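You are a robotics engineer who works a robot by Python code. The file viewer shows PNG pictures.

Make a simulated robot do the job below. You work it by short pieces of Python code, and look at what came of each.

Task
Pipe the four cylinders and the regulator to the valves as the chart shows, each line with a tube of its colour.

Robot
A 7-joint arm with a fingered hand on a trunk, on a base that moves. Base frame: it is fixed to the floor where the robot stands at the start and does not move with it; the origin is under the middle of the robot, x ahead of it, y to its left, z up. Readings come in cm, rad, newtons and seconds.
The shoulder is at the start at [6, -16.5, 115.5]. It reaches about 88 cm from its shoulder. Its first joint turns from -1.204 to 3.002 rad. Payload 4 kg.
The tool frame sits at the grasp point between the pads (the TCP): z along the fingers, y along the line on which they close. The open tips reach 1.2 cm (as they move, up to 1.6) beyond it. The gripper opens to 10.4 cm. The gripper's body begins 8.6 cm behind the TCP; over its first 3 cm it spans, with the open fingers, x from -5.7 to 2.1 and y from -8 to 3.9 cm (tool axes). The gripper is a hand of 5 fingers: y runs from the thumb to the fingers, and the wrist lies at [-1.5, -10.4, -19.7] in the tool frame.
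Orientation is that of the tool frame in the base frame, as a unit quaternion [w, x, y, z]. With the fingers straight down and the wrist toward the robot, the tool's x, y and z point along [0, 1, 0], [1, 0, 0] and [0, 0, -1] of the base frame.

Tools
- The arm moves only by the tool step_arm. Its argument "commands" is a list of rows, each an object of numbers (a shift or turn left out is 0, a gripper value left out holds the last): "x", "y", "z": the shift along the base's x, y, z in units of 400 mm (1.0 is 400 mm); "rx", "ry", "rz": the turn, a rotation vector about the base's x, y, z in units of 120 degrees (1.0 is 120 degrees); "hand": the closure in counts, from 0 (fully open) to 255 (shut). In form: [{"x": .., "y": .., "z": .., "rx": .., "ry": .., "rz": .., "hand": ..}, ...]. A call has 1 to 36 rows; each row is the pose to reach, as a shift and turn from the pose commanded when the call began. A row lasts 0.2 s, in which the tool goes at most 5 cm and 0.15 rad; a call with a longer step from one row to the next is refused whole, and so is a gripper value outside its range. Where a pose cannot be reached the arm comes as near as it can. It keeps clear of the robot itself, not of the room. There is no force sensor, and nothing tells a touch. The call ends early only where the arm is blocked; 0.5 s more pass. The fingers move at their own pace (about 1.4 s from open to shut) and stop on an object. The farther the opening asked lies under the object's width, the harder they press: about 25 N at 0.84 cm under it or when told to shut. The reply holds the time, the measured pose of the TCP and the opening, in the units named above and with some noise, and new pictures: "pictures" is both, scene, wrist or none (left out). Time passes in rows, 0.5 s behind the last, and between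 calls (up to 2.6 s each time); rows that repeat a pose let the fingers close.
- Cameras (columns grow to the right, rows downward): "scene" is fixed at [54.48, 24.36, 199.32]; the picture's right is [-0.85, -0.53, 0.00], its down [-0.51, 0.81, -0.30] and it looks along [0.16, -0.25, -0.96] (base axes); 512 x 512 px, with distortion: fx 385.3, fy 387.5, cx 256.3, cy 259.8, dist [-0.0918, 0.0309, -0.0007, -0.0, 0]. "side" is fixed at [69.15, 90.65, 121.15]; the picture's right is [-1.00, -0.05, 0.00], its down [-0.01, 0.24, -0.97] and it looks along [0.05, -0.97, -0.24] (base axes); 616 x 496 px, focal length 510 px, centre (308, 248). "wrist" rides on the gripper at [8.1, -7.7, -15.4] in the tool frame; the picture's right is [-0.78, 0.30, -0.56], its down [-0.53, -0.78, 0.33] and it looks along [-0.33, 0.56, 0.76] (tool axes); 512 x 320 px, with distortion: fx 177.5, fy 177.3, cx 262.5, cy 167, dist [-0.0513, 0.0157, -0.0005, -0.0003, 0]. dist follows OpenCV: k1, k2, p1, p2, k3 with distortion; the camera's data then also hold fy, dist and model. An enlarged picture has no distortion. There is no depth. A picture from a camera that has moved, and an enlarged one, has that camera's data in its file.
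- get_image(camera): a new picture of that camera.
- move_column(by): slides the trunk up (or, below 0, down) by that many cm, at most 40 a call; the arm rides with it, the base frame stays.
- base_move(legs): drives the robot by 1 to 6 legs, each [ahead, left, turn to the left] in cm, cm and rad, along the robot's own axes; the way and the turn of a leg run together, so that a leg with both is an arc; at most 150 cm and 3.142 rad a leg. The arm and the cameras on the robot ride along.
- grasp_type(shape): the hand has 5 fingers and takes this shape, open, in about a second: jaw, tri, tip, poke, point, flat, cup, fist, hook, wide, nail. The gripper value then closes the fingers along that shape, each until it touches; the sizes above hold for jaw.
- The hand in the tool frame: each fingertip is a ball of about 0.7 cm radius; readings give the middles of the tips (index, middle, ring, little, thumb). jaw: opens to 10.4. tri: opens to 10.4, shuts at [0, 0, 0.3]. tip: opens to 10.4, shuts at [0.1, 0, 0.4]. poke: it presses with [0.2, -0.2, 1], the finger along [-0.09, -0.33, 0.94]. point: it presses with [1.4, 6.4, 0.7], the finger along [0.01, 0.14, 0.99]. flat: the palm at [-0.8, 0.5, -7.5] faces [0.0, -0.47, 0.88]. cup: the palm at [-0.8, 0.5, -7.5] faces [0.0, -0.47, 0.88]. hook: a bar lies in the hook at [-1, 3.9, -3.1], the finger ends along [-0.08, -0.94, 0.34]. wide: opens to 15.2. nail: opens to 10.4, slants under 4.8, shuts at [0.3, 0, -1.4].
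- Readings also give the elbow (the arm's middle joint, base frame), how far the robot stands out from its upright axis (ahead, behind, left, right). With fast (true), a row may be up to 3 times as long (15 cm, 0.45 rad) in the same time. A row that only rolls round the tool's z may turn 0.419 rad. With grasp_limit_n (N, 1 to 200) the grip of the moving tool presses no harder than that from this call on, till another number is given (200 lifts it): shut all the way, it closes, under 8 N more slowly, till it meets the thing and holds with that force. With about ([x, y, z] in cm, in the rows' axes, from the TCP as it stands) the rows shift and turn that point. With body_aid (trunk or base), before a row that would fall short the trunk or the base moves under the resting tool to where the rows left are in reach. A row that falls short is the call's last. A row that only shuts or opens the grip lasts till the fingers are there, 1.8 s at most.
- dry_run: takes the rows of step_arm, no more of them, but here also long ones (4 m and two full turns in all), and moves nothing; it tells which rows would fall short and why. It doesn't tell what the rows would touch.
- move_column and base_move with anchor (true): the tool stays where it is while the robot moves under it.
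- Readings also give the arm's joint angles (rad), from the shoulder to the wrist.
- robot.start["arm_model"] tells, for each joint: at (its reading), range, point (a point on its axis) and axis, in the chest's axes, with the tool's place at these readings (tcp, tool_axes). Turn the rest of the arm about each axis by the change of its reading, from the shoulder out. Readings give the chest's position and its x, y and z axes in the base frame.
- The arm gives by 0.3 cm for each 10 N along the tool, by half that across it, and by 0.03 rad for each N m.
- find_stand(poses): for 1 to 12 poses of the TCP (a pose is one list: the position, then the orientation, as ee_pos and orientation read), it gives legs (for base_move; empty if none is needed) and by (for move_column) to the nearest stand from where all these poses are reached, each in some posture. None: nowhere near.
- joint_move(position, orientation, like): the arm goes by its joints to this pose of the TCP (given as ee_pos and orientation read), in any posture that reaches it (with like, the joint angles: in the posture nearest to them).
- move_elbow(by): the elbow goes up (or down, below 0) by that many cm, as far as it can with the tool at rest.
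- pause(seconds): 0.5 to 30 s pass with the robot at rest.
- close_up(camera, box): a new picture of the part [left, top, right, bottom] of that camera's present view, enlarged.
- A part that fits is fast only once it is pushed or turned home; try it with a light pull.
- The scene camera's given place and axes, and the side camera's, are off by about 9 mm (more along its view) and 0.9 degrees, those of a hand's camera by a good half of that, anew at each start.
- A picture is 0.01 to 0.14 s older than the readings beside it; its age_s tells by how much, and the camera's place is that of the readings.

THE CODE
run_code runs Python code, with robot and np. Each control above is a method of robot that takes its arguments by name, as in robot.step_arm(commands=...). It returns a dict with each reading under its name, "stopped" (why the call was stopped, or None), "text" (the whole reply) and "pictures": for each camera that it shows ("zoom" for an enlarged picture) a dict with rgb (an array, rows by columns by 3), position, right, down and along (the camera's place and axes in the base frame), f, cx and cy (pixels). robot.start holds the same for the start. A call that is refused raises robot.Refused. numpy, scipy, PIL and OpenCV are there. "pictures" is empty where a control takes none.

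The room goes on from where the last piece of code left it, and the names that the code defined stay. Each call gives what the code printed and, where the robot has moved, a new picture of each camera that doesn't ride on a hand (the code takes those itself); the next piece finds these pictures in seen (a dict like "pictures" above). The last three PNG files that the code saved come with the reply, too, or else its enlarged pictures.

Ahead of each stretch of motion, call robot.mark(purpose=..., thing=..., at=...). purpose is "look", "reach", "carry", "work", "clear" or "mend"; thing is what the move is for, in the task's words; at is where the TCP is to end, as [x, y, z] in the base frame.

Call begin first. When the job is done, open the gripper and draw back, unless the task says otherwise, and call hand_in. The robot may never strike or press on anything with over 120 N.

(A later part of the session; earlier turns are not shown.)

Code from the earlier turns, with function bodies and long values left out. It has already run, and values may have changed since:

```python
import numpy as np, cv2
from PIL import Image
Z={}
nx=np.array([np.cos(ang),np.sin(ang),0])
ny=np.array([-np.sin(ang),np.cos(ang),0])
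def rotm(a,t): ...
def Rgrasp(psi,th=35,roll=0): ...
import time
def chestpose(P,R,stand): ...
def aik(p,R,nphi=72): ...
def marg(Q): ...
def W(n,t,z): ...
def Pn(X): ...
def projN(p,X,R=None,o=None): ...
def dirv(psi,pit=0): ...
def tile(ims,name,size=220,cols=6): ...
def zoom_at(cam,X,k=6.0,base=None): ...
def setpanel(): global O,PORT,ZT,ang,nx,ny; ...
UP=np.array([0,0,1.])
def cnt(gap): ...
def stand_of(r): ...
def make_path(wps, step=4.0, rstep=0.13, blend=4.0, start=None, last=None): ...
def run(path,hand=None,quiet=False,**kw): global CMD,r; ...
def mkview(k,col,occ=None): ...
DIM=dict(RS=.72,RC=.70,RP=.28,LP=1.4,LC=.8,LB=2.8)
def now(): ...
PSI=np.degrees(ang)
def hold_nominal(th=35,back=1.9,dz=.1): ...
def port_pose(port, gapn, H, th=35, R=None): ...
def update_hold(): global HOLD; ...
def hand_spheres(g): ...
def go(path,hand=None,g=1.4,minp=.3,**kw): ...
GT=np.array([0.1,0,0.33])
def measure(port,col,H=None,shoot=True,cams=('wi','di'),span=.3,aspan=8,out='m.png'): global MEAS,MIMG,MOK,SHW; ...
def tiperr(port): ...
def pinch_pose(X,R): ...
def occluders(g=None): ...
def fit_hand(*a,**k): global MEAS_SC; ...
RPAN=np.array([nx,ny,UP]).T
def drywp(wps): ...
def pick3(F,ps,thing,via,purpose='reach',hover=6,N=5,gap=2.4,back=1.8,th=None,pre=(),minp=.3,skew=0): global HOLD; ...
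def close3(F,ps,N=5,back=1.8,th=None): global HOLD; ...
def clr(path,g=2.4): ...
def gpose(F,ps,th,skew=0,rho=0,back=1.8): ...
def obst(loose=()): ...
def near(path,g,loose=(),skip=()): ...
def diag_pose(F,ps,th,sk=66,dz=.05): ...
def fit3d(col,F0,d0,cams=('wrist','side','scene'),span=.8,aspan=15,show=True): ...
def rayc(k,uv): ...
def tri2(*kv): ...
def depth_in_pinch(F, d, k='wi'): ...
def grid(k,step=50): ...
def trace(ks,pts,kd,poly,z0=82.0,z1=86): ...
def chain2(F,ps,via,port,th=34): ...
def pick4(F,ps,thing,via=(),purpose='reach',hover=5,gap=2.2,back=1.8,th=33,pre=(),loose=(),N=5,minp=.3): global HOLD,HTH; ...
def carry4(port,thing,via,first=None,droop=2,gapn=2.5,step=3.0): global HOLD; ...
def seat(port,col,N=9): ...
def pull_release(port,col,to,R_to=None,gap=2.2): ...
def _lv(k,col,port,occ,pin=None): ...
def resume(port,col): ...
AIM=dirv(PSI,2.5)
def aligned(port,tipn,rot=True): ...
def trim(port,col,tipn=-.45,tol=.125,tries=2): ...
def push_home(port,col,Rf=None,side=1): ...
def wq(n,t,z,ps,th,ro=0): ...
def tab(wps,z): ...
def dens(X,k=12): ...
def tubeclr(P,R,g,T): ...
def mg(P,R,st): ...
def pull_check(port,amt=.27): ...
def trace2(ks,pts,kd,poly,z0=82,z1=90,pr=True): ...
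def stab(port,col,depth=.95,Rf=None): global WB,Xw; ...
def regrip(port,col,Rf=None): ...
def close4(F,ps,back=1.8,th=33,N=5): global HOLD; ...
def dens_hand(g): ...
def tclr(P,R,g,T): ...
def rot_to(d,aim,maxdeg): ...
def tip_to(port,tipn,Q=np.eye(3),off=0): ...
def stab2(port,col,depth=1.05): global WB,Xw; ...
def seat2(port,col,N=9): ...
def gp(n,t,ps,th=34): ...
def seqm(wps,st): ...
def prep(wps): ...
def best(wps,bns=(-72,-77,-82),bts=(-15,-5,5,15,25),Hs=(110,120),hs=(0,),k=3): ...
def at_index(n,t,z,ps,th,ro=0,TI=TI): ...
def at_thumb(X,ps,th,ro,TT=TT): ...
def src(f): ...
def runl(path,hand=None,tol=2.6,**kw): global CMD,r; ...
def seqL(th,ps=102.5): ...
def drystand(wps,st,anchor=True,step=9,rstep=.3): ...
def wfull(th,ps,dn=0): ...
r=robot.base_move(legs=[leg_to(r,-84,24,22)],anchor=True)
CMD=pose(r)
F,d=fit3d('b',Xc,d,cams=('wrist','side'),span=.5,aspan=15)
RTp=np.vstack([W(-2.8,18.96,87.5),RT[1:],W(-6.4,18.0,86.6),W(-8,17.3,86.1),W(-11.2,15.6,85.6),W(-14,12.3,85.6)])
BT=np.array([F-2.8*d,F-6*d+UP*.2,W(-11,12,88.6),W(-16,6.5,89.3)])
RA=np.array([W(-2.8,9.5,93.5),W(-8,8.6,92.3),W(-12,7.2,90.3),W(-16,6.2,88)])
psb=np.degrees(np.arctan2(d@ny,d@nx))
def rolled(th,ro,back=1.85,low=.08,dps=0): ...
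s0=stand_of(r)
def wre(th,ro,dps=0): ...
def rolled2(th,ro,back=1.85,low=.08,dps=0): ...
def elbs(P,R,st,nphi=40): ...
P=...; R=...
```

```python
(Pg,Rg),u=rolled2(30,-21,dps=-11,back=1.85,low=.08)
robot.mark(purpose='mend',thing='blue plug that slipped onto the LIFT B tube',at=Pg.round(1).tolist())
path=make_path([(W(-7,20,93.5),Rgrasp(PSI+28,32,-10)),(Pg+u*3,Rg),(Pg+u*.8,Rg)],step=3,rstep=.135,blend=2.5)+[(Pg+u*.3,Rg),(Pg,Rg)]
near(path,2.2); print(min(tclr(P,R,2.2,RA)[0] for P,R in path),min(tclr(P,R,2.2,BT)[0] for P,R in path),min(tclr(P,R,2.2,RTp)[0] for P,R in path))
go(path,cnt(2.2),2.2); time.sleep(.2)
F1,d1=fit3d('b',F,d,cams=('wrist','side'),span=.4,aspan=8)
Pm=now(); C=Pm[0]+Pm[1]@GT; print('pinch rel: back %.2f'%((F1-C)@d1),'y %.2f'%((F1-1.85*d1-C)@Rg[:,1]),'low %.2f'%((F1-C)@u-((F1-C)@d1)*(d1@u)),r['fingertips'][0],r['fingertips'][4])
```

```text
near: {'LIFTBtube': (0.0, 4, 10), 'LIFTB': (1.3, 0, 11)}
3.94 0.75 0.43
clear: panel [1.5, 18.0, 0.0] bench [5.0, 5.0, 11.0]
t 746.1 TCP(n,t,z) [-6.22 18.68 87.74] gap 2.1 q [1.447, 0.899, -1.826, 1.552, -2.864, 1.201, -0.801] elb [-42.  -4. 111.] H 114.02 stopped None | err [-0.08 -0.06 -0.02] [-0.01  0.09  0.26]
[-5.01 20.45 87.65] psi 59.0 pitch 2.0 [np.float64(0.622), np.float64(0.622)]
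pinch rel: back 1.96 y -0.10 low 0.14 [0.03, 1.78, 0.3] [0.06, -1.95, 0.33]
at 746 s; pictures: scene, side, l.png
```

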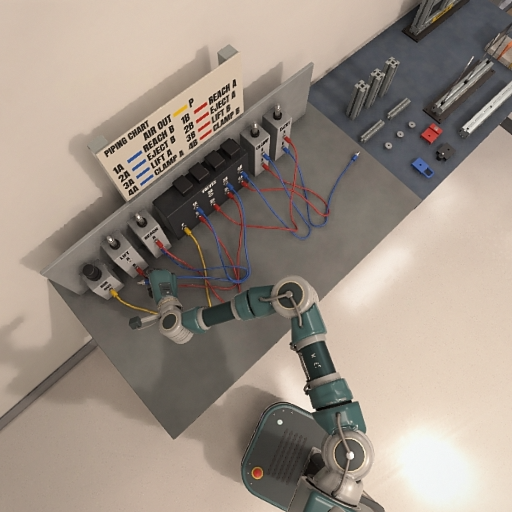

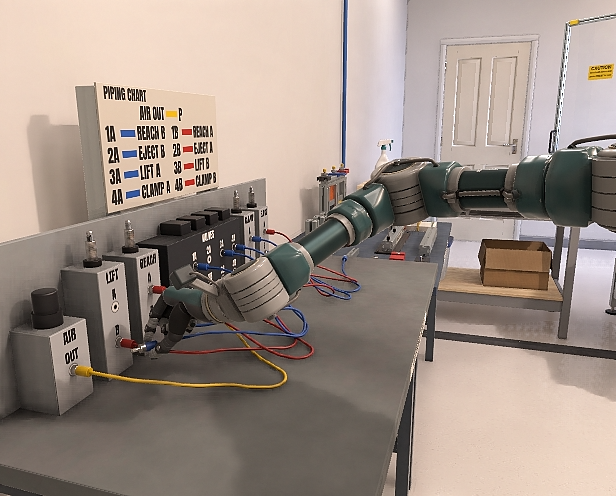

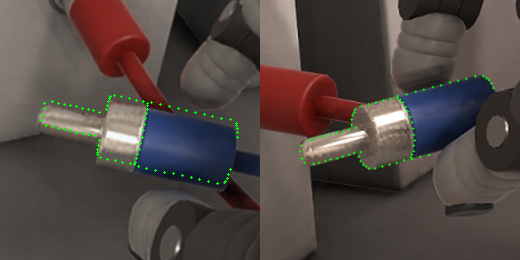

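```python
T=(CMD[0]+d1*.15-Rg[:,1]*.06,CMD[1])
run([T],255,grasp_limit_n=5,quiet=True); print(r['fingertips'][0],r['fingertips'][4]); time.sleep(.2)
dh=Rg@np.array([np.cos(np.radians(30)),0,np.sin(np.radians(30))]); dm=(d1+dh)/np.linalg.norm(d1+dh)
F2,d2=fit3d('b',F1-1.8*d1+1.8*dm,dm,cams=('wrist','side'),span=.4,aspan=10)
Pm=now(); C=Pm[0]+Pm[1]@GT; print('pinch rel: back %.2f'%((F2-C)@d2),'low %.2f'%((F2-C)@u-((F2-C)@d2)*(d2@u)))
HOLD=(CMD[1].T@(F2-CMD[0]),CMD[1].T@d2); print(HOLD); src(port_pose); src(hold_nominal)
```

```text
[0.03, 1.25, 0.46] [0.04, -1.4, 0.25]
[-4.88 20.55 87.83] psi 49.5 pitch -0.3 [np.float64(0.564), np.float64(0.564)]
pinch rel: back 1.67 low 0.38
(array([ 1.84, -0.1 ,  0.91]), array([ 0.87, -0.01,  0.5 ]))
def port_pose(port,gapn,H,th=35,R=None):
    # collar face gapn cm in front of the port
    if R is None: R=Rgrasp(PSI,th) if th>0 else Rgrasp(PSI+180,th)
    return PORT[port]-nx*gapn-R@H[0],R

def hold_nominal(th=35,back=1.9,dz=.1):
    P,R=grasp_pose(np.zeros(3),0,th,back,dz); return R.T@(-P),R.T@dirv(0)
at 747 s; pictures: scene, side, l.png
```

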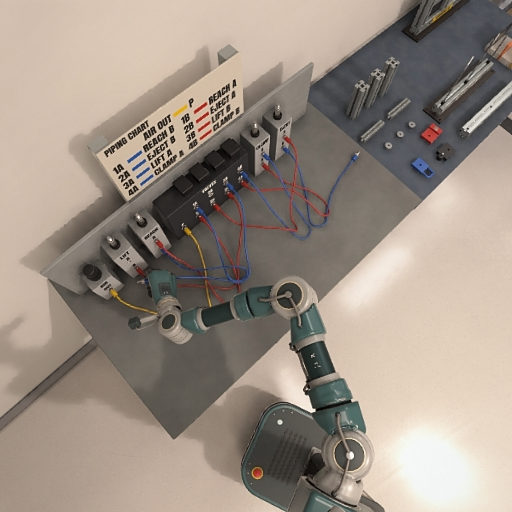

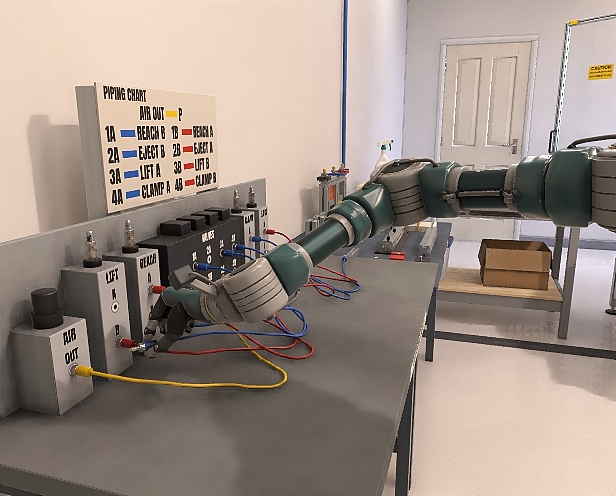

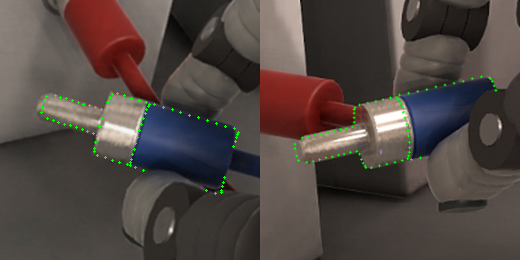

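```python
HTH=30; dr=3
Qd=rotm([0,1,0],np.radians(dr)); print(Qd@HOLD[1])
HOLD=(GT+Qd@(HOLD[0]-GT),Qd@HOLD[1]); Pp,Rp=port_pose('LIFTA',2.5,HOLD,HTH-dr)
print(Rp@HOLD[1]@UP)
robot.mark(purpose='carry',thing='blue plug to LIFT A',at=(Pp+nx*2.5).round(1).tolist())
path=make_path([(CMD[0]+UP*2.2-nx*.2,Rgrasp(PSI+44,30,-18)),(Pp-nx*1.6,Rgrasp(PSI+8,HTH-dr,-2)),(Pp-nx*.3,Rp)],step=2.5,rstep=.12,blend=2.5)+[(Pp,Rp)]
near(path,1.3); go(path,grasp_limit_n=5); time.sleep(.25); t=r['fingertips']; print(t[0],t[4])
assert t[0][1]-t[4][1]>1.9
ok=seat2('LIFTA','b',N=7); print(ok,r['joint angles'])
```

```text
[ 0.89 -0.01  0.45]
0.0006504680103643154
near: {'LIFTBtube': (0.3, 4, 0)}
clear: panel [2.1, 18.0, 10.0] bench [6.2, 5.0, 0.0]
t 749.5 TCP(n,t,z) [-4.68 18.87 93.34] gap 0.63 q [1.513, 0.541, -1.574, 0.986, -2.353, 1.726, -0.625] elb [-39.   7. 112.] H 114.1 stopped None | err [-0.13  0.05 -0.08] [-0.29 -0.03 -0.01]
[0.0, 0.96, 0.39] [0.01, -1.36, 0.31]
LIFTA tip [-1.44  0.03 -0.33] yaw 1.4 pitch 0.0 | pinch back 1.61 up -0.21 | match [0.77, 0.91] [ 0.01  0.08 -0.04] fit [0.27 0.27 0.27]
LIFTA tip [-0.63 -0.09 -0.05] yaw 0.5 pitch 4.5 | pinch back 1.35 up -0.10 | match [0.67, 0.88] [ 0.07  0.06 -0.02] fit [0.22 0.22 0.21]
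751.8
LIFTA tip [ 0.07 -0.42  0.06] yaw -3.6 pitch 1.3 | pinch back 0.51 up -0.09 | match [0.73, 0.6] [ 0.02 -0.08  0.04] fit [0.08 0.08 0.08]
in pinch [0.11, 0.48, 0.29] [0.05, -0.85, 0.22] 754.8
pin not surely in: still holding
False [1.522, 0.442, -1.576, 0.759, -2.356, 1.656, -0.693]
at 755 s; pictures: scene, side, m.png, a.png
```

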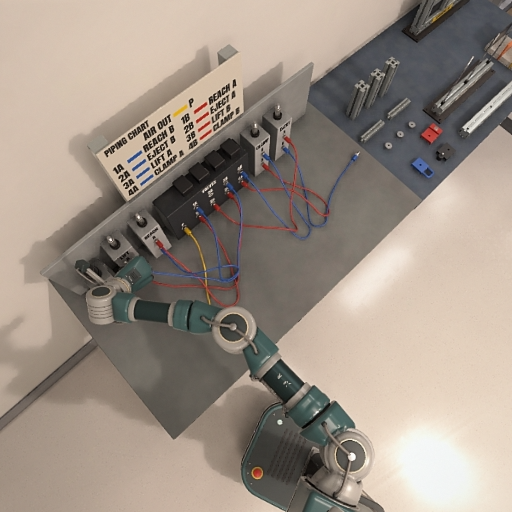

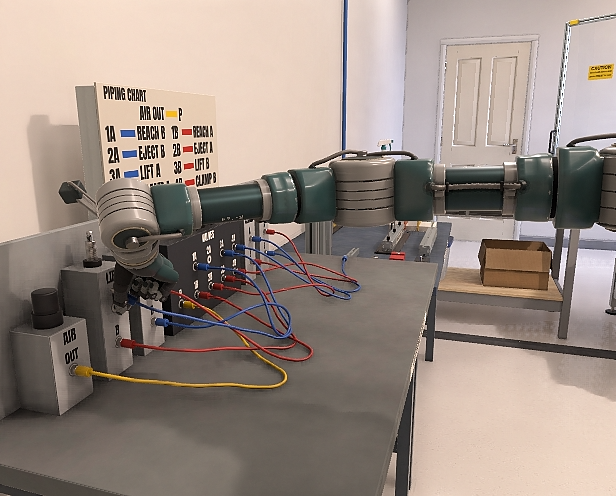

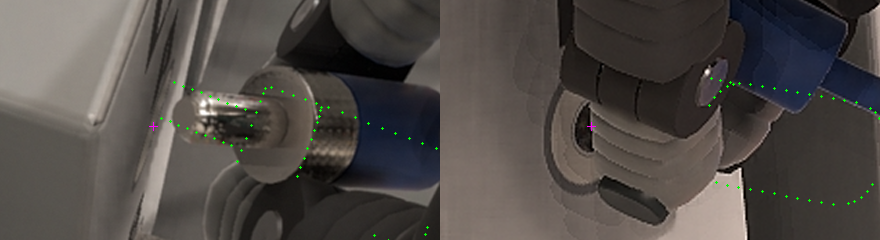

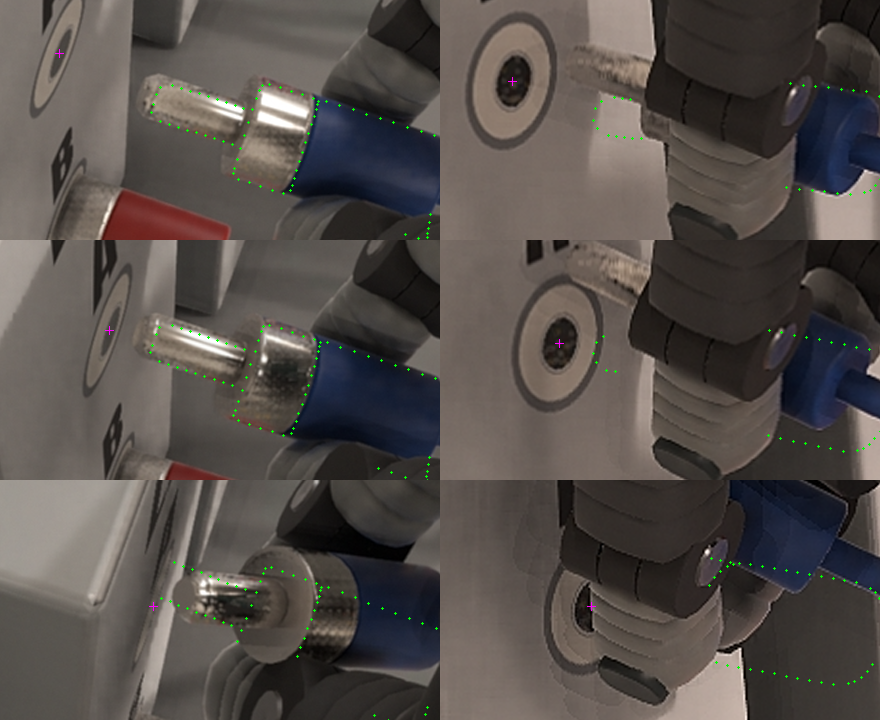

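```python
X=PORT['LIFTA']-nx*2+UP*1.5
Z['dA']=zoom_at('side',X,8); Z['wA']=zoom_at('wrist',X,4)
Image.fromarray(Z['dA']['rgb']).save('a.png'); Image.fromarray(Z['wA']['rgb']).resize((1024,640),Image.LANCZOS).save('b.png')
print(r['fingertips'],Pn(CMD[0]),Pn(now()[0]))
R_=CMD[1]; print('theta',np.degrees(np.arcsin(-R_[2,0]*-1)),'psi',np.degrees(np.arctan2(R_[:,0]@ny,R_[:,0]@nx)),'roll',np.degrees(np.arcsin(R_[2,1])))
```

```text
[[0.11, 0.48, 0.29], [-0.87, -0.42, -5.36], [-2.46, -0.5, -6.04], [-3.52, -0.72, -6.65], [0.05, -0.85, 0.22]] [-1.92 18.94 93.72] [-1.99 18.94 93.62]
theta 27.487337445370613 psi -1.916854796056252 roll -0.05595447537409457
at 755 s; pictures: a.png, b.png
```

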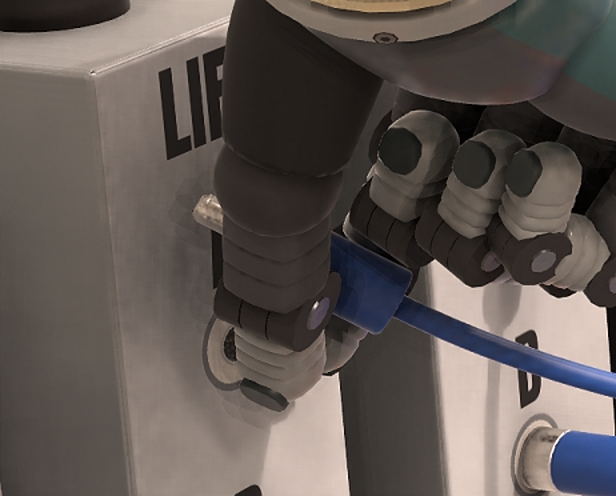

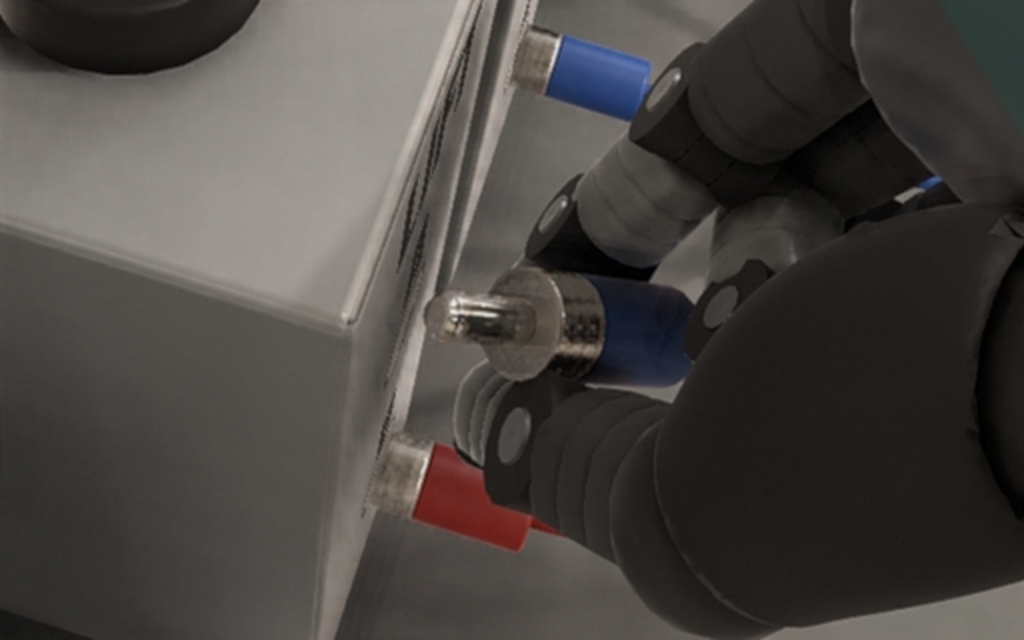

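```python
Xt,e1=tri2(('dA',(203,208)),('wA',(219,158))); print(Pn(Xt),e1)
d0=dirv(PSI,27); F2,d2=fit3d('b',Xt-d0*1.25,d0,cams=('wrist','side'),span=.5,aspan=12)
Pm=now(); print('in tool',Pm[1].T@(F2-Pm[0]),Pm[1].T@d2,'tip',Pn(F2+DIM['LP']*d2)-Pn(PORT['LIFTA']))
S=hand_spheres(1.0); print([(i,np.round(c,1).tolist(),q) for i,(c,q) in enumerate(S)])
Z['sB']=zoom_at('scene',W(5,15,108),3); Z['dB']=zoom_at('side',W(5,15,108),2.5)
Image.fromarray(np.hstack([Z['sB']['rgb'][:496],Z['dB']['rgb']])).save('a.png')
```

```text
[-0.61 20.26 96.78] [0.04, 0.04]
[-1.47 19.71 96.09] psi 23.7 pitch 30.6 [np.float64(0.337), np.float64(0.337)]
in tool [ 1.58 -0.79 -1.96] [ 0.92 -0.37 -0.09] tip [-0.42  1.22  3.24]
[(0, [0.1, 1.2, 0.4], 0.7), (1, [0.3, 2.4, -0.9], 0.85), (2, [0.5, 3.3, -3.0], 0.95), (3, [0.9, 2.2, -7.4], 1.3), (4, [0.0, -1.2, 0.2], 0.75), (5, [0.1, -2.7, -1.6], 1), (6, [0.3, -4.2, -4.5], 1.3), (7, [0.3, -4.5, -8.0], 2.2), (8, [-1.0, 3.1, -3.0], 0.95), (9, [-2.9, 2.8, -3.7], 0.92), (10, [-4.7, 2.1, -4.6], 0.9), (11, [-0.9, 0.7, -2.9], 0.85), (12, [-2.7, 0.4, -3.7], 0.85), (13, [-4.0, 0.3, -4.5], 0.8), (14, [-4.8, 0.8, -8.0], 1.2), (15, [-1.7, -1.5, -10.0], 4), (16, [-1.5, -6.0, -14.0], 4.3), (17, [-1.5, -10.4, -19.7], 6.3), (18, [8.4, -8.2, -16.1], 2.3)]
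at 755 s; pictures: l.png, a.png
```

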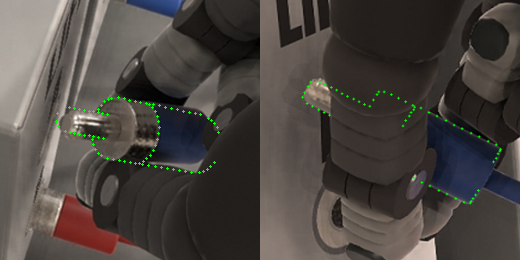

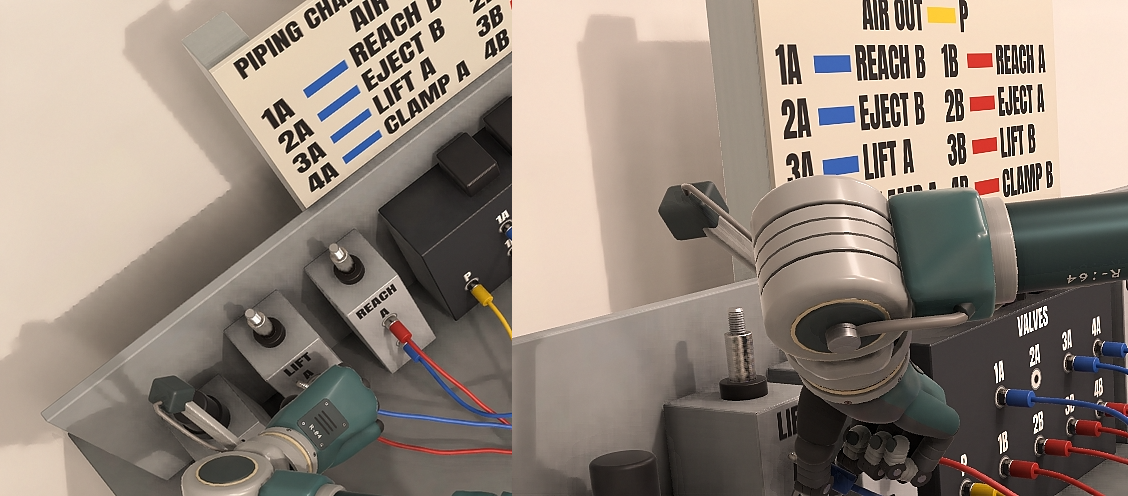

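```python
Fc=np.array([1.55,-.6,-1.6])
Rr=Rgrasp(PSI+47,30,-20)
for z in (89.6,90,90.4,90.8):
    Pr=W(-4.8,20.9,z)-Rr@Fc; print(z,Pn(Pr),tclr(Pr,Rr,0,RTp),tclr(Pr,Rr,1.2,RTp)[0],tclr(Pr,Rr,2.2,RTp)[0]); near([(Pr,Rr)],2.2)
print(Pn(Pg))
```

```text
89.6 [-4.22 19.61 87.77] (-0.41, 0, [-0.3, 0.9, 0.6]) -0.43 -0.19
near: {'LIFTB': (-0.6, 0, 0), 'LIFTBtube': (0.1, 0, 0)}
90 [-4.22 19.61 88.17] (-0.1, 0, [-0.5, 0.7, 1.0]) -0.03 0.17
near: {'LIFTB': (-0.3, 0, 0), 'LIFTBtube': (0.4, 0, 0)}
90.4 [-4.22 19.61 88.57] (0.27, 0, [-0.6, 0.7, 1.3]) 0.36 0.56
near: {'LIFTB': (0.1, 0, 0), 'LIFTBtube': (0.7, 0, 0)}
90.8 [-4.22 19.61 88.97] (0.65, 0, [-0.8, 0.5, 1.6]) 0.76 0.95
near: {'LIFTB': (0.5, 0, 0), 'LIFTBtube': (1.0, 0, 0)}
[-6.17 18.75 87.76]
at 755 s; pictures: none, as the robot has not moved
```

```python
Pr=W(-5.3,20.6,90.3)-Rr@Fc
robot.mark(purpose='mend',thing='blue plug: lay it down for a new pinch',at=Pr.round(1).tolist())
path=make_path([(W(-4.6,19.3,92.5),Rgrasp(PSI+18,29,-6)),(Pr,Rr)],step=2.5,rstep=.12,blend=2)
near(path,0); print(tclr(Pr,Rr,0,RTp)); go(path,g=.2,grasp_limit_n=7); time.sleep(.1)
Z['dA']=zoom_at('side',W(-6,19,89),8); Z['wA']=zoom_at('wrist',W(-6,19,89.5),4)
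Image.fromarray(np.hstack([Z['dA']['rgb'][88:408],Z['wA']['rgb']])).save('a.png'); print(r['fingertips'])
```

```text
near: {'LIFTB': (0.5, 0, 9), 'LIFTBtube': (0.1, 0, 9)}
(0.18, 0, [-0.4, 0.5, 1.3])
clear: panel [0.1, 18.0, 0.0] bench [6.1, 5.0, 9.0]
Traceback (most recent call last):
  File "code343", line 4, in <module>
    near(path,0); print(tclr(Pr,Rr,0,RTp)); go(path,g=.2,grasp_limit_n=7); time.sleep(.1)
                                            ~~^^^^^^^^^^^^^^^^^^^^^^^^^^^
  File "code41", line 12, in go
    if a<minp or b<0: raise RuntimeError('too close')
                      ^^^^^^^^^^^^^^^^^^^^^^^^^^^^^^^
RuntimeError: too close
at 755 s; pictures: none, as the robot has not moved
```

```python
go(path,g=.2,minp=0,grasp_limit_n=7); time.sleep(.1)
Z['dA']=zoom_at('side',W(-6,19,89),8); Z['wA']=zoom_at('wrist',W(-6,19,89.5),4)
Image.fromarray(np.hstack([Z['dA']['rgb'][88:408],Z['wA']['rgb']])).save('a.png'); print(r['fingertips'])
```

```text
clear: panel [0.1, 18.0, 0.0] bench [6.1, 5.0, 9.0]
t 757.3 TCP(n,t,z) [-4.9  19.16 88.44] gap 0.03 q [1.466, 0.857, -1.834, 1.485, -2.815, 1.196, -0.799] elb [-42.  -3. 111.] H 114.35 stopped None | err [-0.22 -0.1  -0.03] [ 0.14 -0.05  0.07]
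[[0.19, 0.41, 0.42], [-0.9, -0.24, -5.14], [-2.53, -0.67, -5.94], [-3.64, -0.86, -6.48], [0.02, -0.63, 0.22]]
at 757 s; pictures: scene, side, a.png
```

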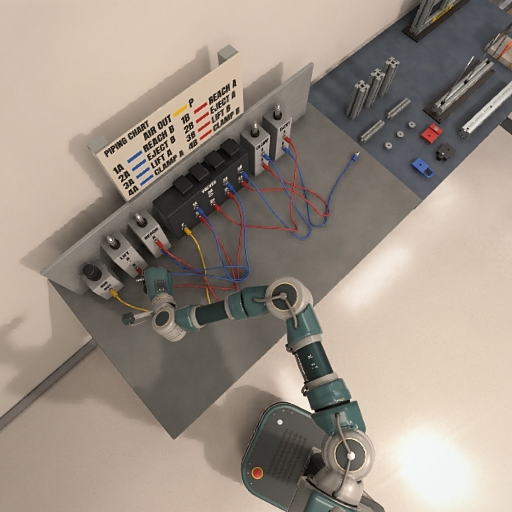

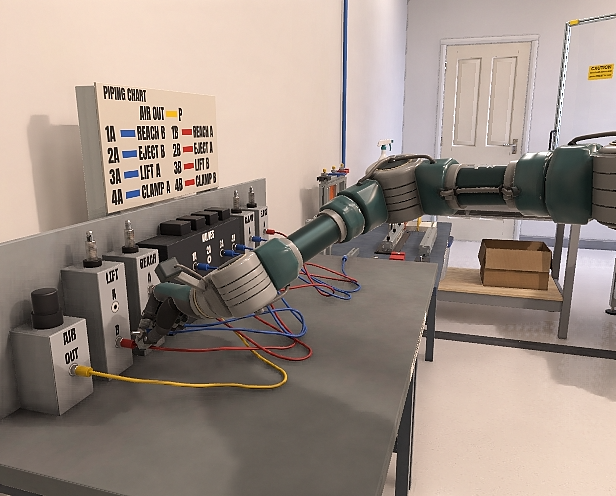

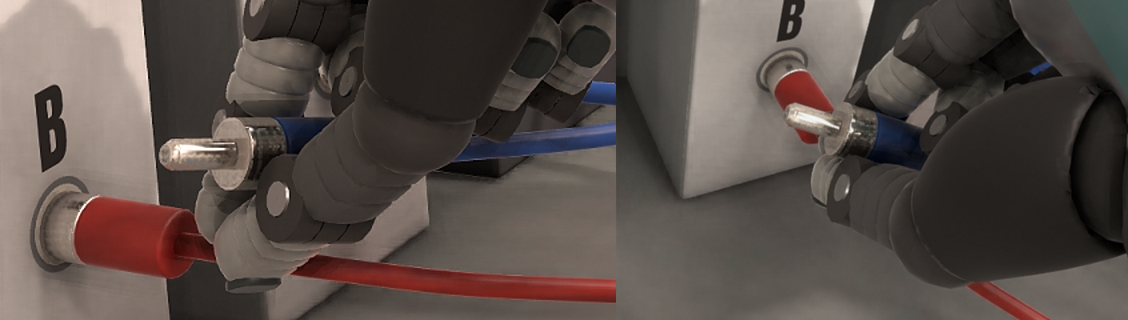

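```python
Xt,e1=tri2(('dA',(166,154+88)),('wA',(791-616,110))); Xc,e2=tri2(('dA',(232,155+88)),('wA',(840-616,128))); print(Pn(Xt),e1,Pn(Xc),e2)
d0=(Xt-Xc)/np.linalg.norm(Xt-Xc); F2,d2=fit3d('b',Xc,d0,cams=('wrist','side'),span=.4,aspan=12)
Pm=now(); print('in tool',Pm[1].T@(F2-Pm[0]),Pm[1].T@d2,'rear',Pn(F2-2.8*d2))
```

```text
[-4.62 21.49 90.64] [0.0, 0.0] [-5.22 20.33 90.23] [0.01, 0.01]
[-5.26 20.5  90.34] psi 63.8 pitch 16.6 [np.float64(0.492), np.float64(0.492)]
in tool [ 1.66 -0.52 -1.65] [ 0.98 -0.16  0.15] rear [-6.44 18.1  89.54]
at 757 s; pictures: l.png
```

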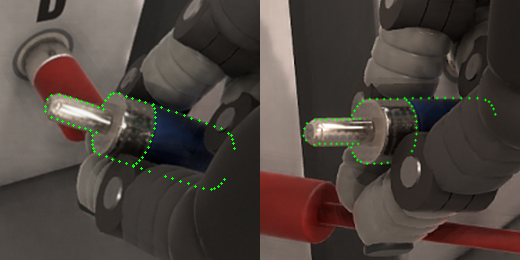

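```python
run([CMD,CMD],[cnt(1.0),cnt(2.2)],quiet=True); time.sleep(.3)
Z['dA']=zoom_at('side',W(-6,19,88),8); Z['wA']=zoom_at('wrist',W(-6,19,88),4)
Image.fromarray(np.hstack([Z['dA']['rgb'][88:408],Z['wA']['rgb']])).save('a.png'); print(r['fingertips'])
F,d=fit3d('b',W(-5.1,20.6,87.7),dirv(PSI+61,2),cams=('wrist','side'),span=.7,aspan=12)
```

```text
[[0.01, 1.75, 0.36], [-0.83, -0.26, -4.64], [-2.51, -0.63, -5.44], [-3.61, -0.79, -6.2], [0.01, -1.92, 0.24]]
[-4.5  19.94 88.32] psi 55.4 pitch 7.2 [np.float64(0.386), np.float64(0.278)]
at 759 s; pictures: scene, side, a.png, l.png
```

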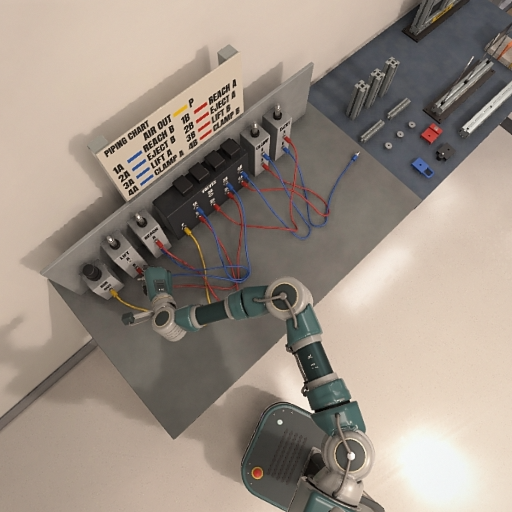

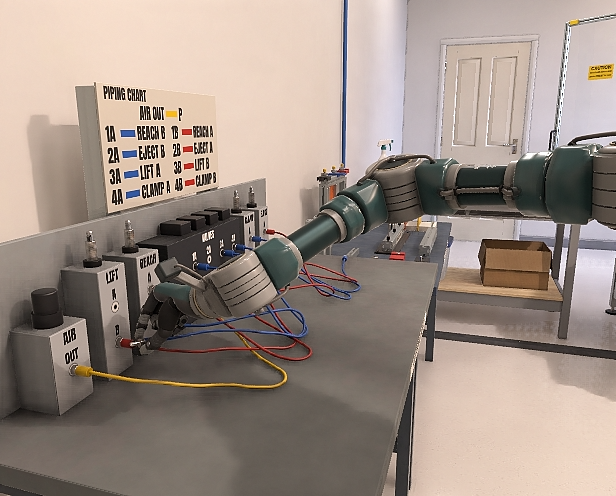

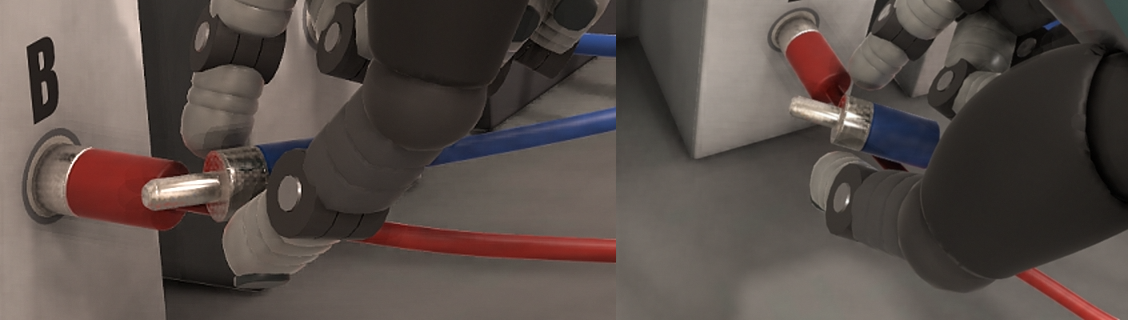

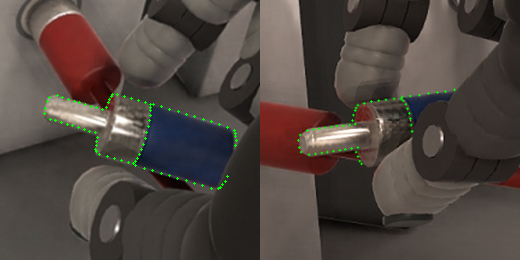

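```python
F,d=fit3d('b',F,d,cams=('wrist','side'),span=.3,aspan=8)
def rel(F,d):
    Pm=now(); R=Pm[1]; u=np.cross(d,-R[:,1]); u*=np.sign(u[2]); u/=np.linalg.norm(u); t=np.array(r['fingertips'])
    for nm,c in (('index',t[0]),('thumb',t[4]),('mid',(t[0]+t[4])/2)):
        X=Pm[0]+R@c-F; l=np.cross(u,d); print(nm,'back %.2f left %.2f up %.2f dist %.2f'%(-X@d,X@l,X@u,np.linalg.norm(X-(X@d)*d)))
    return u
u=rel(F,d)
Z['dA']=zoom_at('side',W(-6,19,88),8); 
D=dens(RTp); X=D-F; s=-X@d; k=(s>0)&(s<2.8); dd=np.linalg.norm(X+s[:,None]*d,axis=1); print(dd[k].min(),s[k][dd[k].argmin()])
v=mkview('dA','r'); im=Z['dA']['rgb'].copy()
for q in projN(v.p,RTp,v.R,v.o): cv2.circle(im,tuple(np.round(q).astype(int)),2,(0,255,0),-1)
Image.fromarray(im).save('a.png')
```

```text
[-4.55 19.97 88.34] psi 55.8 pitch 7.2 [np.float64(0.552), np.float64(0.552)]
index back 0.79 left -2.09 up -0.30 dist 2.11
thumb back 0.46 left 1.56 up -0.18 dist 1.57
mid back 0.63 left -0.26 up -0.24 dist 0.36
1.1968600185904386 1.4895506300159036
at 759 s; pictures: l.png, a.png
```

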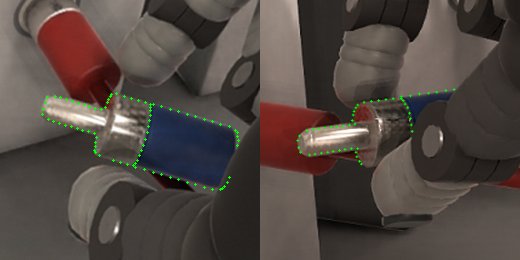

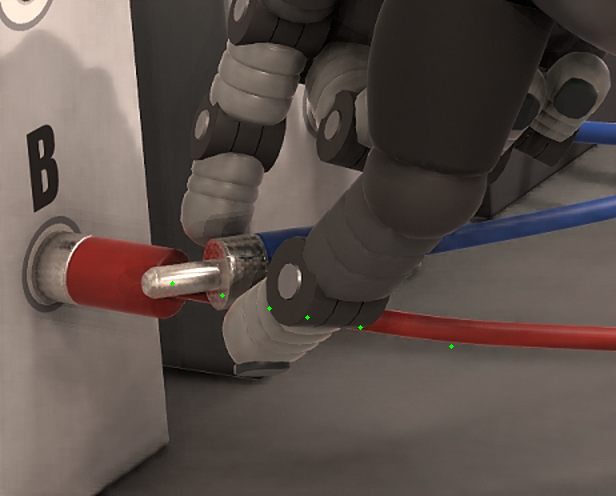

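```python
RTp2=RTp+UP*np.array([0,.05,.15,.2,.25,.25,.25,.2])[:,None]
psb=np.degrees(np.arctan2(d@ny,d@nx))
BT=np.array([F-2.8*d,F-6*d+UP*.3,W(-11,12,88.5),W(-16,6.5,89.3)])
for th in (31,34,37):
  for ro in (-10,-15,-20):
    (P,R),u=rolled2(th,ro,dps=-3,back=2.0,low=0)
    print(th,ro,'red open',tclr(P,R,2.2,RTp2)[0],'closed',tclr(P,R,1.15,RTp2)[:2],'blue',tclr(P,R,2.2,BT)[:2],drywp([(P,R)])[:20])
```

```text
31 -10 red open 0.81 closed (0.48, 4) blue (0.93, 13) every row is in reac
31 -15 red open 0.71 closed (0.39, 4) blue (0.91, 13) every row is in reac
31 -20 red open 0.6 closed (0.3, 4) blue (0.9, 13) every row is in reac
34 -10 red open 0.81 closed (0.48, 4) blue (0.61, 13) every row is in reac
34 -15 red open 0.7 closed (0.39, 4) blue (0.59, 13) every row is in reac
34 -20 red open 0.6 closed (0.3, 4) blue (0.58, 13) every row is in reac
37 -10 red open 0.8 closed (0.47, 4) blue (0.29, 13) every row is in reac
37 -15 red open 0.7 closed (0.38, 4) blue (0.28, 13) every row is in reac
37 -20 red open 0.59 closed (0.29, 4) blue (0.27, 13) every row is in reac
at 759 s; pictures: scene, side
```

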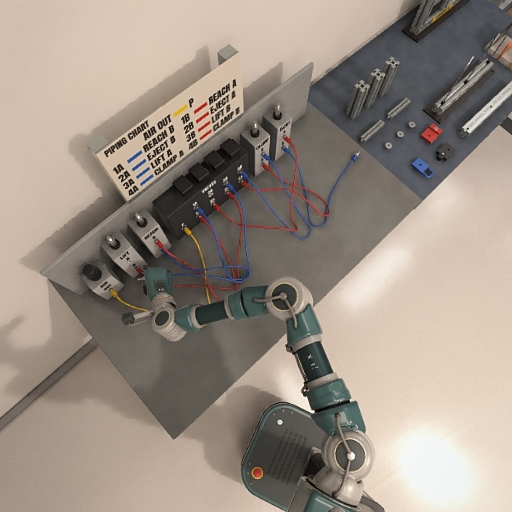

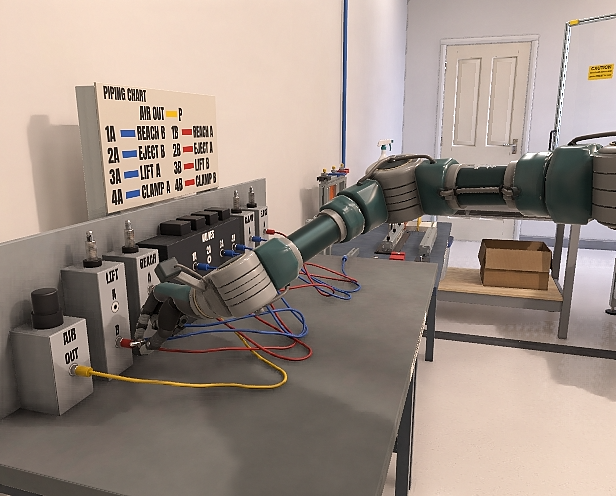

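```python
(Pg,Rg),u=rolled2(35,-3,dps=-2,back=2.0,low=0)
print(tclr(Pg,Rg,2.2,RTp2),tclr(Pg,Rg,1.15,RTp2),tclr(Pg,Rg,2.2,BT))
robot.mark(purpose='mend',thing='blue plug: pinch it anew',at=Pg.round(1).tolist())
path=make_path([(Pg,Rg)],step=1,rstep=.12); near(path,2.2); go(path,cnt(2.2),2.2); time.sleep(.2)
F,d=fit3d('b',F,d,cams=('wrist','side'),span=.4,aspan=8); u=rel(F,d)
```

```text
(0.78, 0, [0.5, 0.7, 1.6]) (0.46, 0, [0.3, 0.5, 1.5]) (0.55, 13, [-5.0, -0.2, -3.4])
near: {'LIFTB': (0.4, 0, 0), 'LIFTBtube': (-0.0, 4, 4), 'REACHAtube': (1.0, 14, 4)}
clear: panel [2.2, 1.0, 0.0] bench [5.9, 5.0, 0.0]
t 760.4 TCP(n,t,z) [-6.06 18.22 88.34] gap 2.43 q [1.482, 1.007, -1.773, 1.501, -2.525, 0.871, -0.96] elb [-44.  -8. 112.] H 114.39 stopped None | err [-0.19  0.15  0.03] [ 0.11  0.14 -0.15]
[-4.56 19.93 88.33] psi 57.1 pitch 7.8 [np.float64(0.812), np.float64(0.812)]
index back 2.03 left -1.61 up -0.05 dist 1.61
thumb back 1.89 left 2.06 up 0.06 dist 2.06
mid back 1.96 left 0.23 up 0.01 dist 0.23
at 760 s; pictures: scene, side, l.png
```

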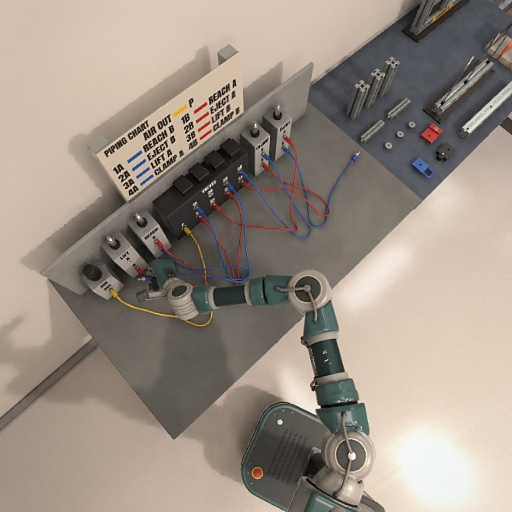

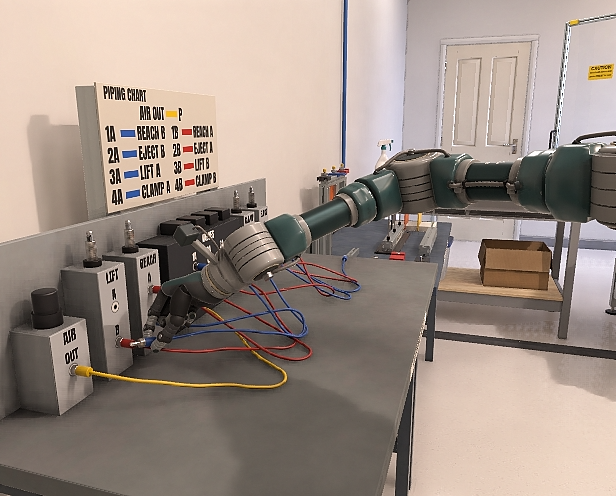

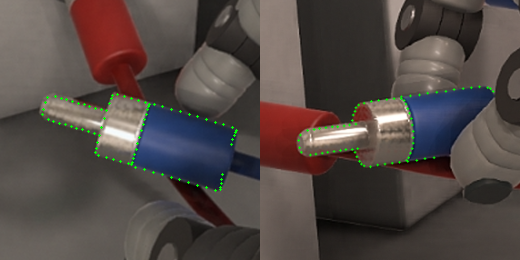

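```python
def meas_wide(port,col,thr=.3):
    global HOLD,MEAS,MOK,MIMG,MEAS_SC
    H0=HOLD; measure(port,col,span=.4,aspan=10,out=None); bestm=(MEAS_SC,MEAS,MOK,MIMG)
    for dp,dz in ((12,0),(12,-.6),(-8,0),(12,.4)):
        if bestm[0]>=thr: break
        Qd=rotm([0,1,0],np.radians(dp)); H=(GT+Qd@(H0[0]-GT)+np.array([0,0,dz]),Qd@H0[1])
        measure(port,col,H,shoot=False,span=.4,aspan=10,out=None)
        if MEAS_SC>bestm[0]: bestm=(MEAS_SC,MEAS,MOK,MIMG)
    MEAS_SC,MEAS,MOK,MIMG=bestm; MOK=MOK and MEAS_SC>=thr-.04; return MOK
def seat3(port,col,N=6):
    ims=[]; ok=False; meas_wide(port,col); ims.append(MIMG)
    if MOK:
        robot.mark(purpose='work',thing='start the plug in '+port,at=(PORT[port]-nx*3).round(1).tolist())
        update_hold(); e=tiperr(port); Q=rot_to(MEAS[1],AIM,6.5); c=(ny*np.clip(e[1],-.08,.08)+UP*np.clip(e[2],-.08,.08))
        T1=tip_to(port,-.85,Q,c); T=tip_to(port,-.5,Q,c)
        run([T1,T,T],quiet=True,grasp_limit_n=N); time.sleep(.1)
        meas_wide(port,col,.28); ims.append(MIMG); print(r['t'])
        for i in range(2):
            if not MOK: break
            update_hold(); e=tiperr(port)
            if np.hypot(e[1],e[2])<.17: break
            run([tip_to(port,-.42,off=ny*np.clip(e[1]*.3,-.06,.06)+UP*np.clip(e[2]*.3,-.06,.06))],quiet=True); measure(port,col,out=None,span=.2,aspan=4); ims.append(MIMG); print(r['t'])
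        e=tiperr(port)
        if MOK and np.hypot(e[1],e[2])<.24:
            update_hold(); ok=stab2(port,col); ims.append(MIMG)
            if ok: ok=regrip(port,col); ims.append(MIMG)
            else: print('pin not surely in: still holding')
    Image.fromarray(np.vstack(ims[-3:])).save('a.png'); return ok
l=np.cross(u,d); T=(CMD[0]-l*.14,CMD[1])
run([T],255,grasp_limit_n=5,quiet=True); print(r['fingertips'][0],r['fingertips'][4]); time.sleep(.1)
F,d=fit3d('b',F,d,cams=('wrist','side'),span=.3,aspan=8); u=rel(F,d)
Pm=now(); t=np.array(r['fingertips']); X=Pm[0]+Pm[1]@((t[0]+t[4])/2)-F; hh=X@u
assert abs(hh)<.18, hh
HOLD=(Pm[1].T@(F-Pm[0]),Pm[1].T@d); dr=7; Qd=rotm([0,1,0],np.radians(dr)); HOLD=(GT+Qd@(HOLD[0]-GT),Qd@HOLD[1]); HTH=24
Pp,Rp=port_pose('LIFTA',2.5,HOLD,HTH)
robot.mark(purpose='carry',thing='blue plug to LIFT A',at=(Pp+nx*2.5).round(1).tolist())
path=make_path([(CMD[0]+UP*2-nx*.2,Rgrasp(PSI+44,33,-3)),(Pp-nx*1.3,Rgrasp(PSI+6,HTH,0)),(Pp-nx*.3,Rp)],step=2.5,rstep=.135,blend=2.5)+[(Pp,Rp)]
run(path,grasp_limit_n=5); time.sleep(.15); t=r['fingertips']; print(t[0],t[4])
assert t[0][1]-t[4][1]>1.9
ok=seat3('LIFTA','b'); print(ok,r['joint angles'])
```

```text
[0.12, 1.31, 0.36] [-0.02, -1.51, 0.24]
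[-4.59 20.04 88.34] psi 55.7 pitch 6.8 [np.float64(0.672), np.float64(0.672)]
index back 1.93 left -1.57 up -0.10 dist 1.57
thumb back 2.03 left 1.25 up -0.06 dist 1.26
mid back 1.98 left -0.16 up -0.08 dist 0.18
t 763.6 TCP(n,t,z) [-4.81 18.66 93.63] gap 1.32 q [1.564, 0.531, -1.669, 0.946, -2.238, 1.705, -0.651] elb [-38.   8. 114.] H 114.31 stopped None | err [-0.17  0.06  0.01] [ 0.28 -0.15 -0.15]
[0.11, 1.17, 0.37] [-0.05, -1.37, 0.14]
LIFTA tip [-1.37  0.02 -0.09] yaw -1.0 pitch 4.2 | pinch back 1.96 up 0.03 | match [0.71, 0.91] [ 0.04  0.08 -0.04] fit [0.27 0.27 0.27]
LIFTA tip [-1.32  0.25  0.35] yaw 7.8 pitch 13.1 | pinch back 2.11 up 0.13 | match [0.71, 0.91] [ 0.04  0.08 -0.04] fit [0.31 0.31 0.31]
LIFTA tip [-0.51 -0.04  0.18] yaw -0.5 pitch 9.8 | pinch back 1.87 up 0.03 | match [0.0, 0.91] [ 0.04  0.08 -0.04] fit [0.26 0.25 0.25]
LIFTA tip [-0.3  -0.09  0.03] yaw 2.5 pitch 9.5 | pinch back 2.06 up 0.20 | match [0.0, 0.91] [ 0.04  0.08 -0.04] fit [0.27 0.26 0.26]
LIFTA tip [-0.87  0.39  1.08] yaw 7.4 pitch 24.7 | pinch back 1.87 up -0.11 | match [0.0, 0.89] [ 0.04  0.08 -0.04] fit [0.2 0.2 0.2]
LIFTA tip [-0.3 -0.1  0. ] yaw 2.2 pitch 8.9 | pinch back 2.06 up 0.19 | match [0.0, 0.9] [ 0.04  0.08 -0.04] fit [0.29 0.29 0.29]
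766.1
False [1.564, 0.398, -1.66, 0.656, -2.189, 1.716, -0.784]
at 766 s; pictures: scene, side, l.png, a.png
```

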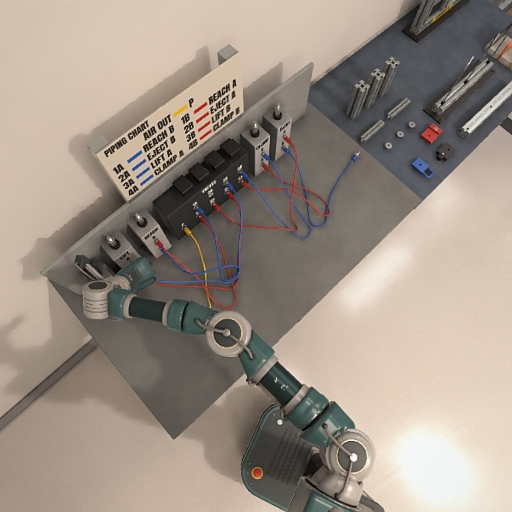

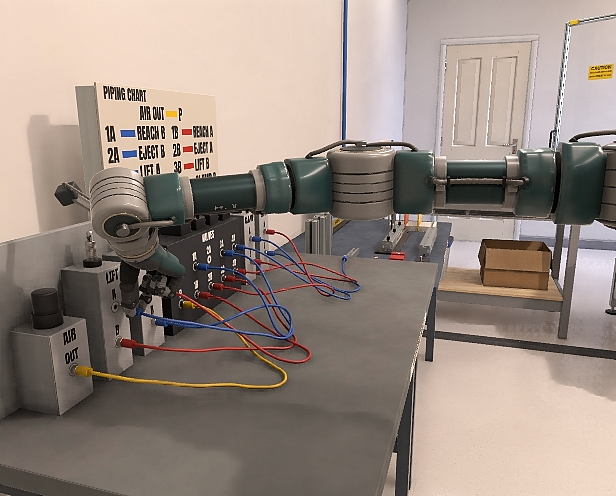

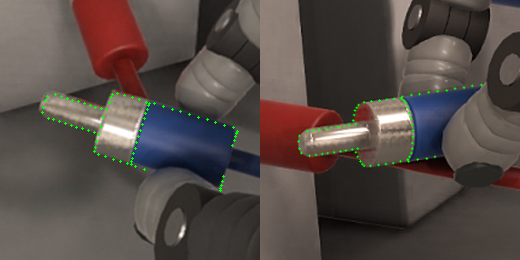

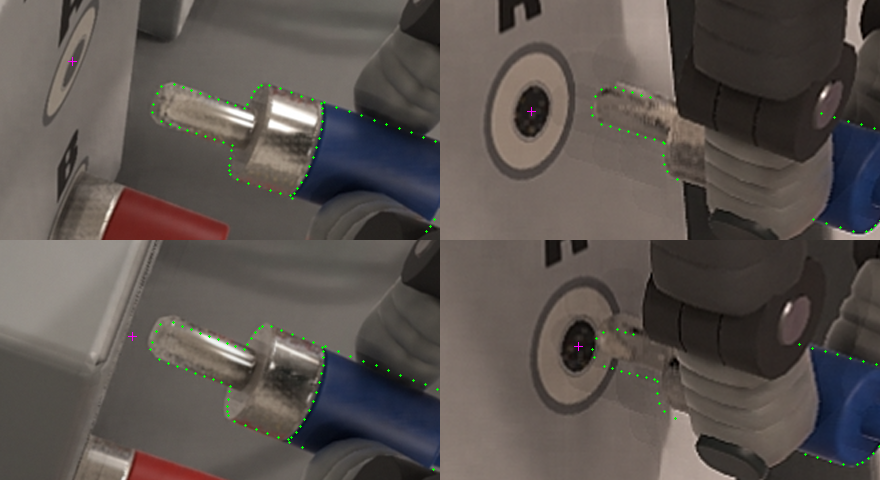

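```python
Z['dA']=zoom_at('side',PORT['LIFTA']-nx*1.2,18); Z['wA']=zoom_at('wrist',PORT['LIFTA']-nx*1.5,8)
bestf=None
for dz,pt in ((0,10),(.25,13),(.45,17)):
    d0=dirv(PSI+2,pt); F0=PORT['LIFTA']-nx*.5+UP*dz-d0*DIM['LP']
    vs=[mkview('wA','b',occluders()),mkview('dA','b',occluders())]
    F_,d_,s_=fit_hand(vs,F0,d0,.3,6,pri=.05); print(Pn(F_+DIM['LP']*d_)-Pn(PORT['LIFTA']),np.degrees(np.arctan2(d_@ny,d_@nx)).round(1),np.degrees(np.arcsin(d_[2])).round(1),s_[:2])
    if bestf is None or s_[0]>bestf[2]: bestf=(F_,d_,s_[0])
F,d,_=bestf
ims=[]
for v in vs:
    im=v.p['rgb'].copy(); q=projN(v.p,np.array([PORT['LIFTA'],F+DIM['LP']*d,F]),v.R,v.o); print(q.round(0))
    for a in q: cv2.drawMarker(im,tuple(np.round(a).astype(int)),(0,255,0),0,8,1)
    ims.append(im)
Image.fromarray(ims[0]).save('a.png'); Image.fromarray(ims[1]).save('b.png'); tile([v.draw(F,d,max(1,400/(5.6*v.pxcm)),2.8) for v in vs],'l.png',400,2); print(r['t'],r['fingertips'][0],r['fingertips'][4])
```

```text
[-0.31 -0.16  0.15] 2.0 11.8 [np.float64(0.33), np.float64(0.33)]
[-0.31 -0.17  0.15] 2.0 11.8 [np.float64(0.328), np.float64(0.327)]
[-0.31 -0.17  0.15] 2.0 11.7 [np.float64(0.327), np.float64(0.327)]
[[200. 125.]
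 [228. 117.]
 [317. 153.]]
[[208. 301.]
 [244. 284.]
 [361. 322.]]
766.1 [0.11, 1.17, 0.37] [0.1, -1.3, 0.2]
at 766 s; pictures: a.png, b.png, l.png
```

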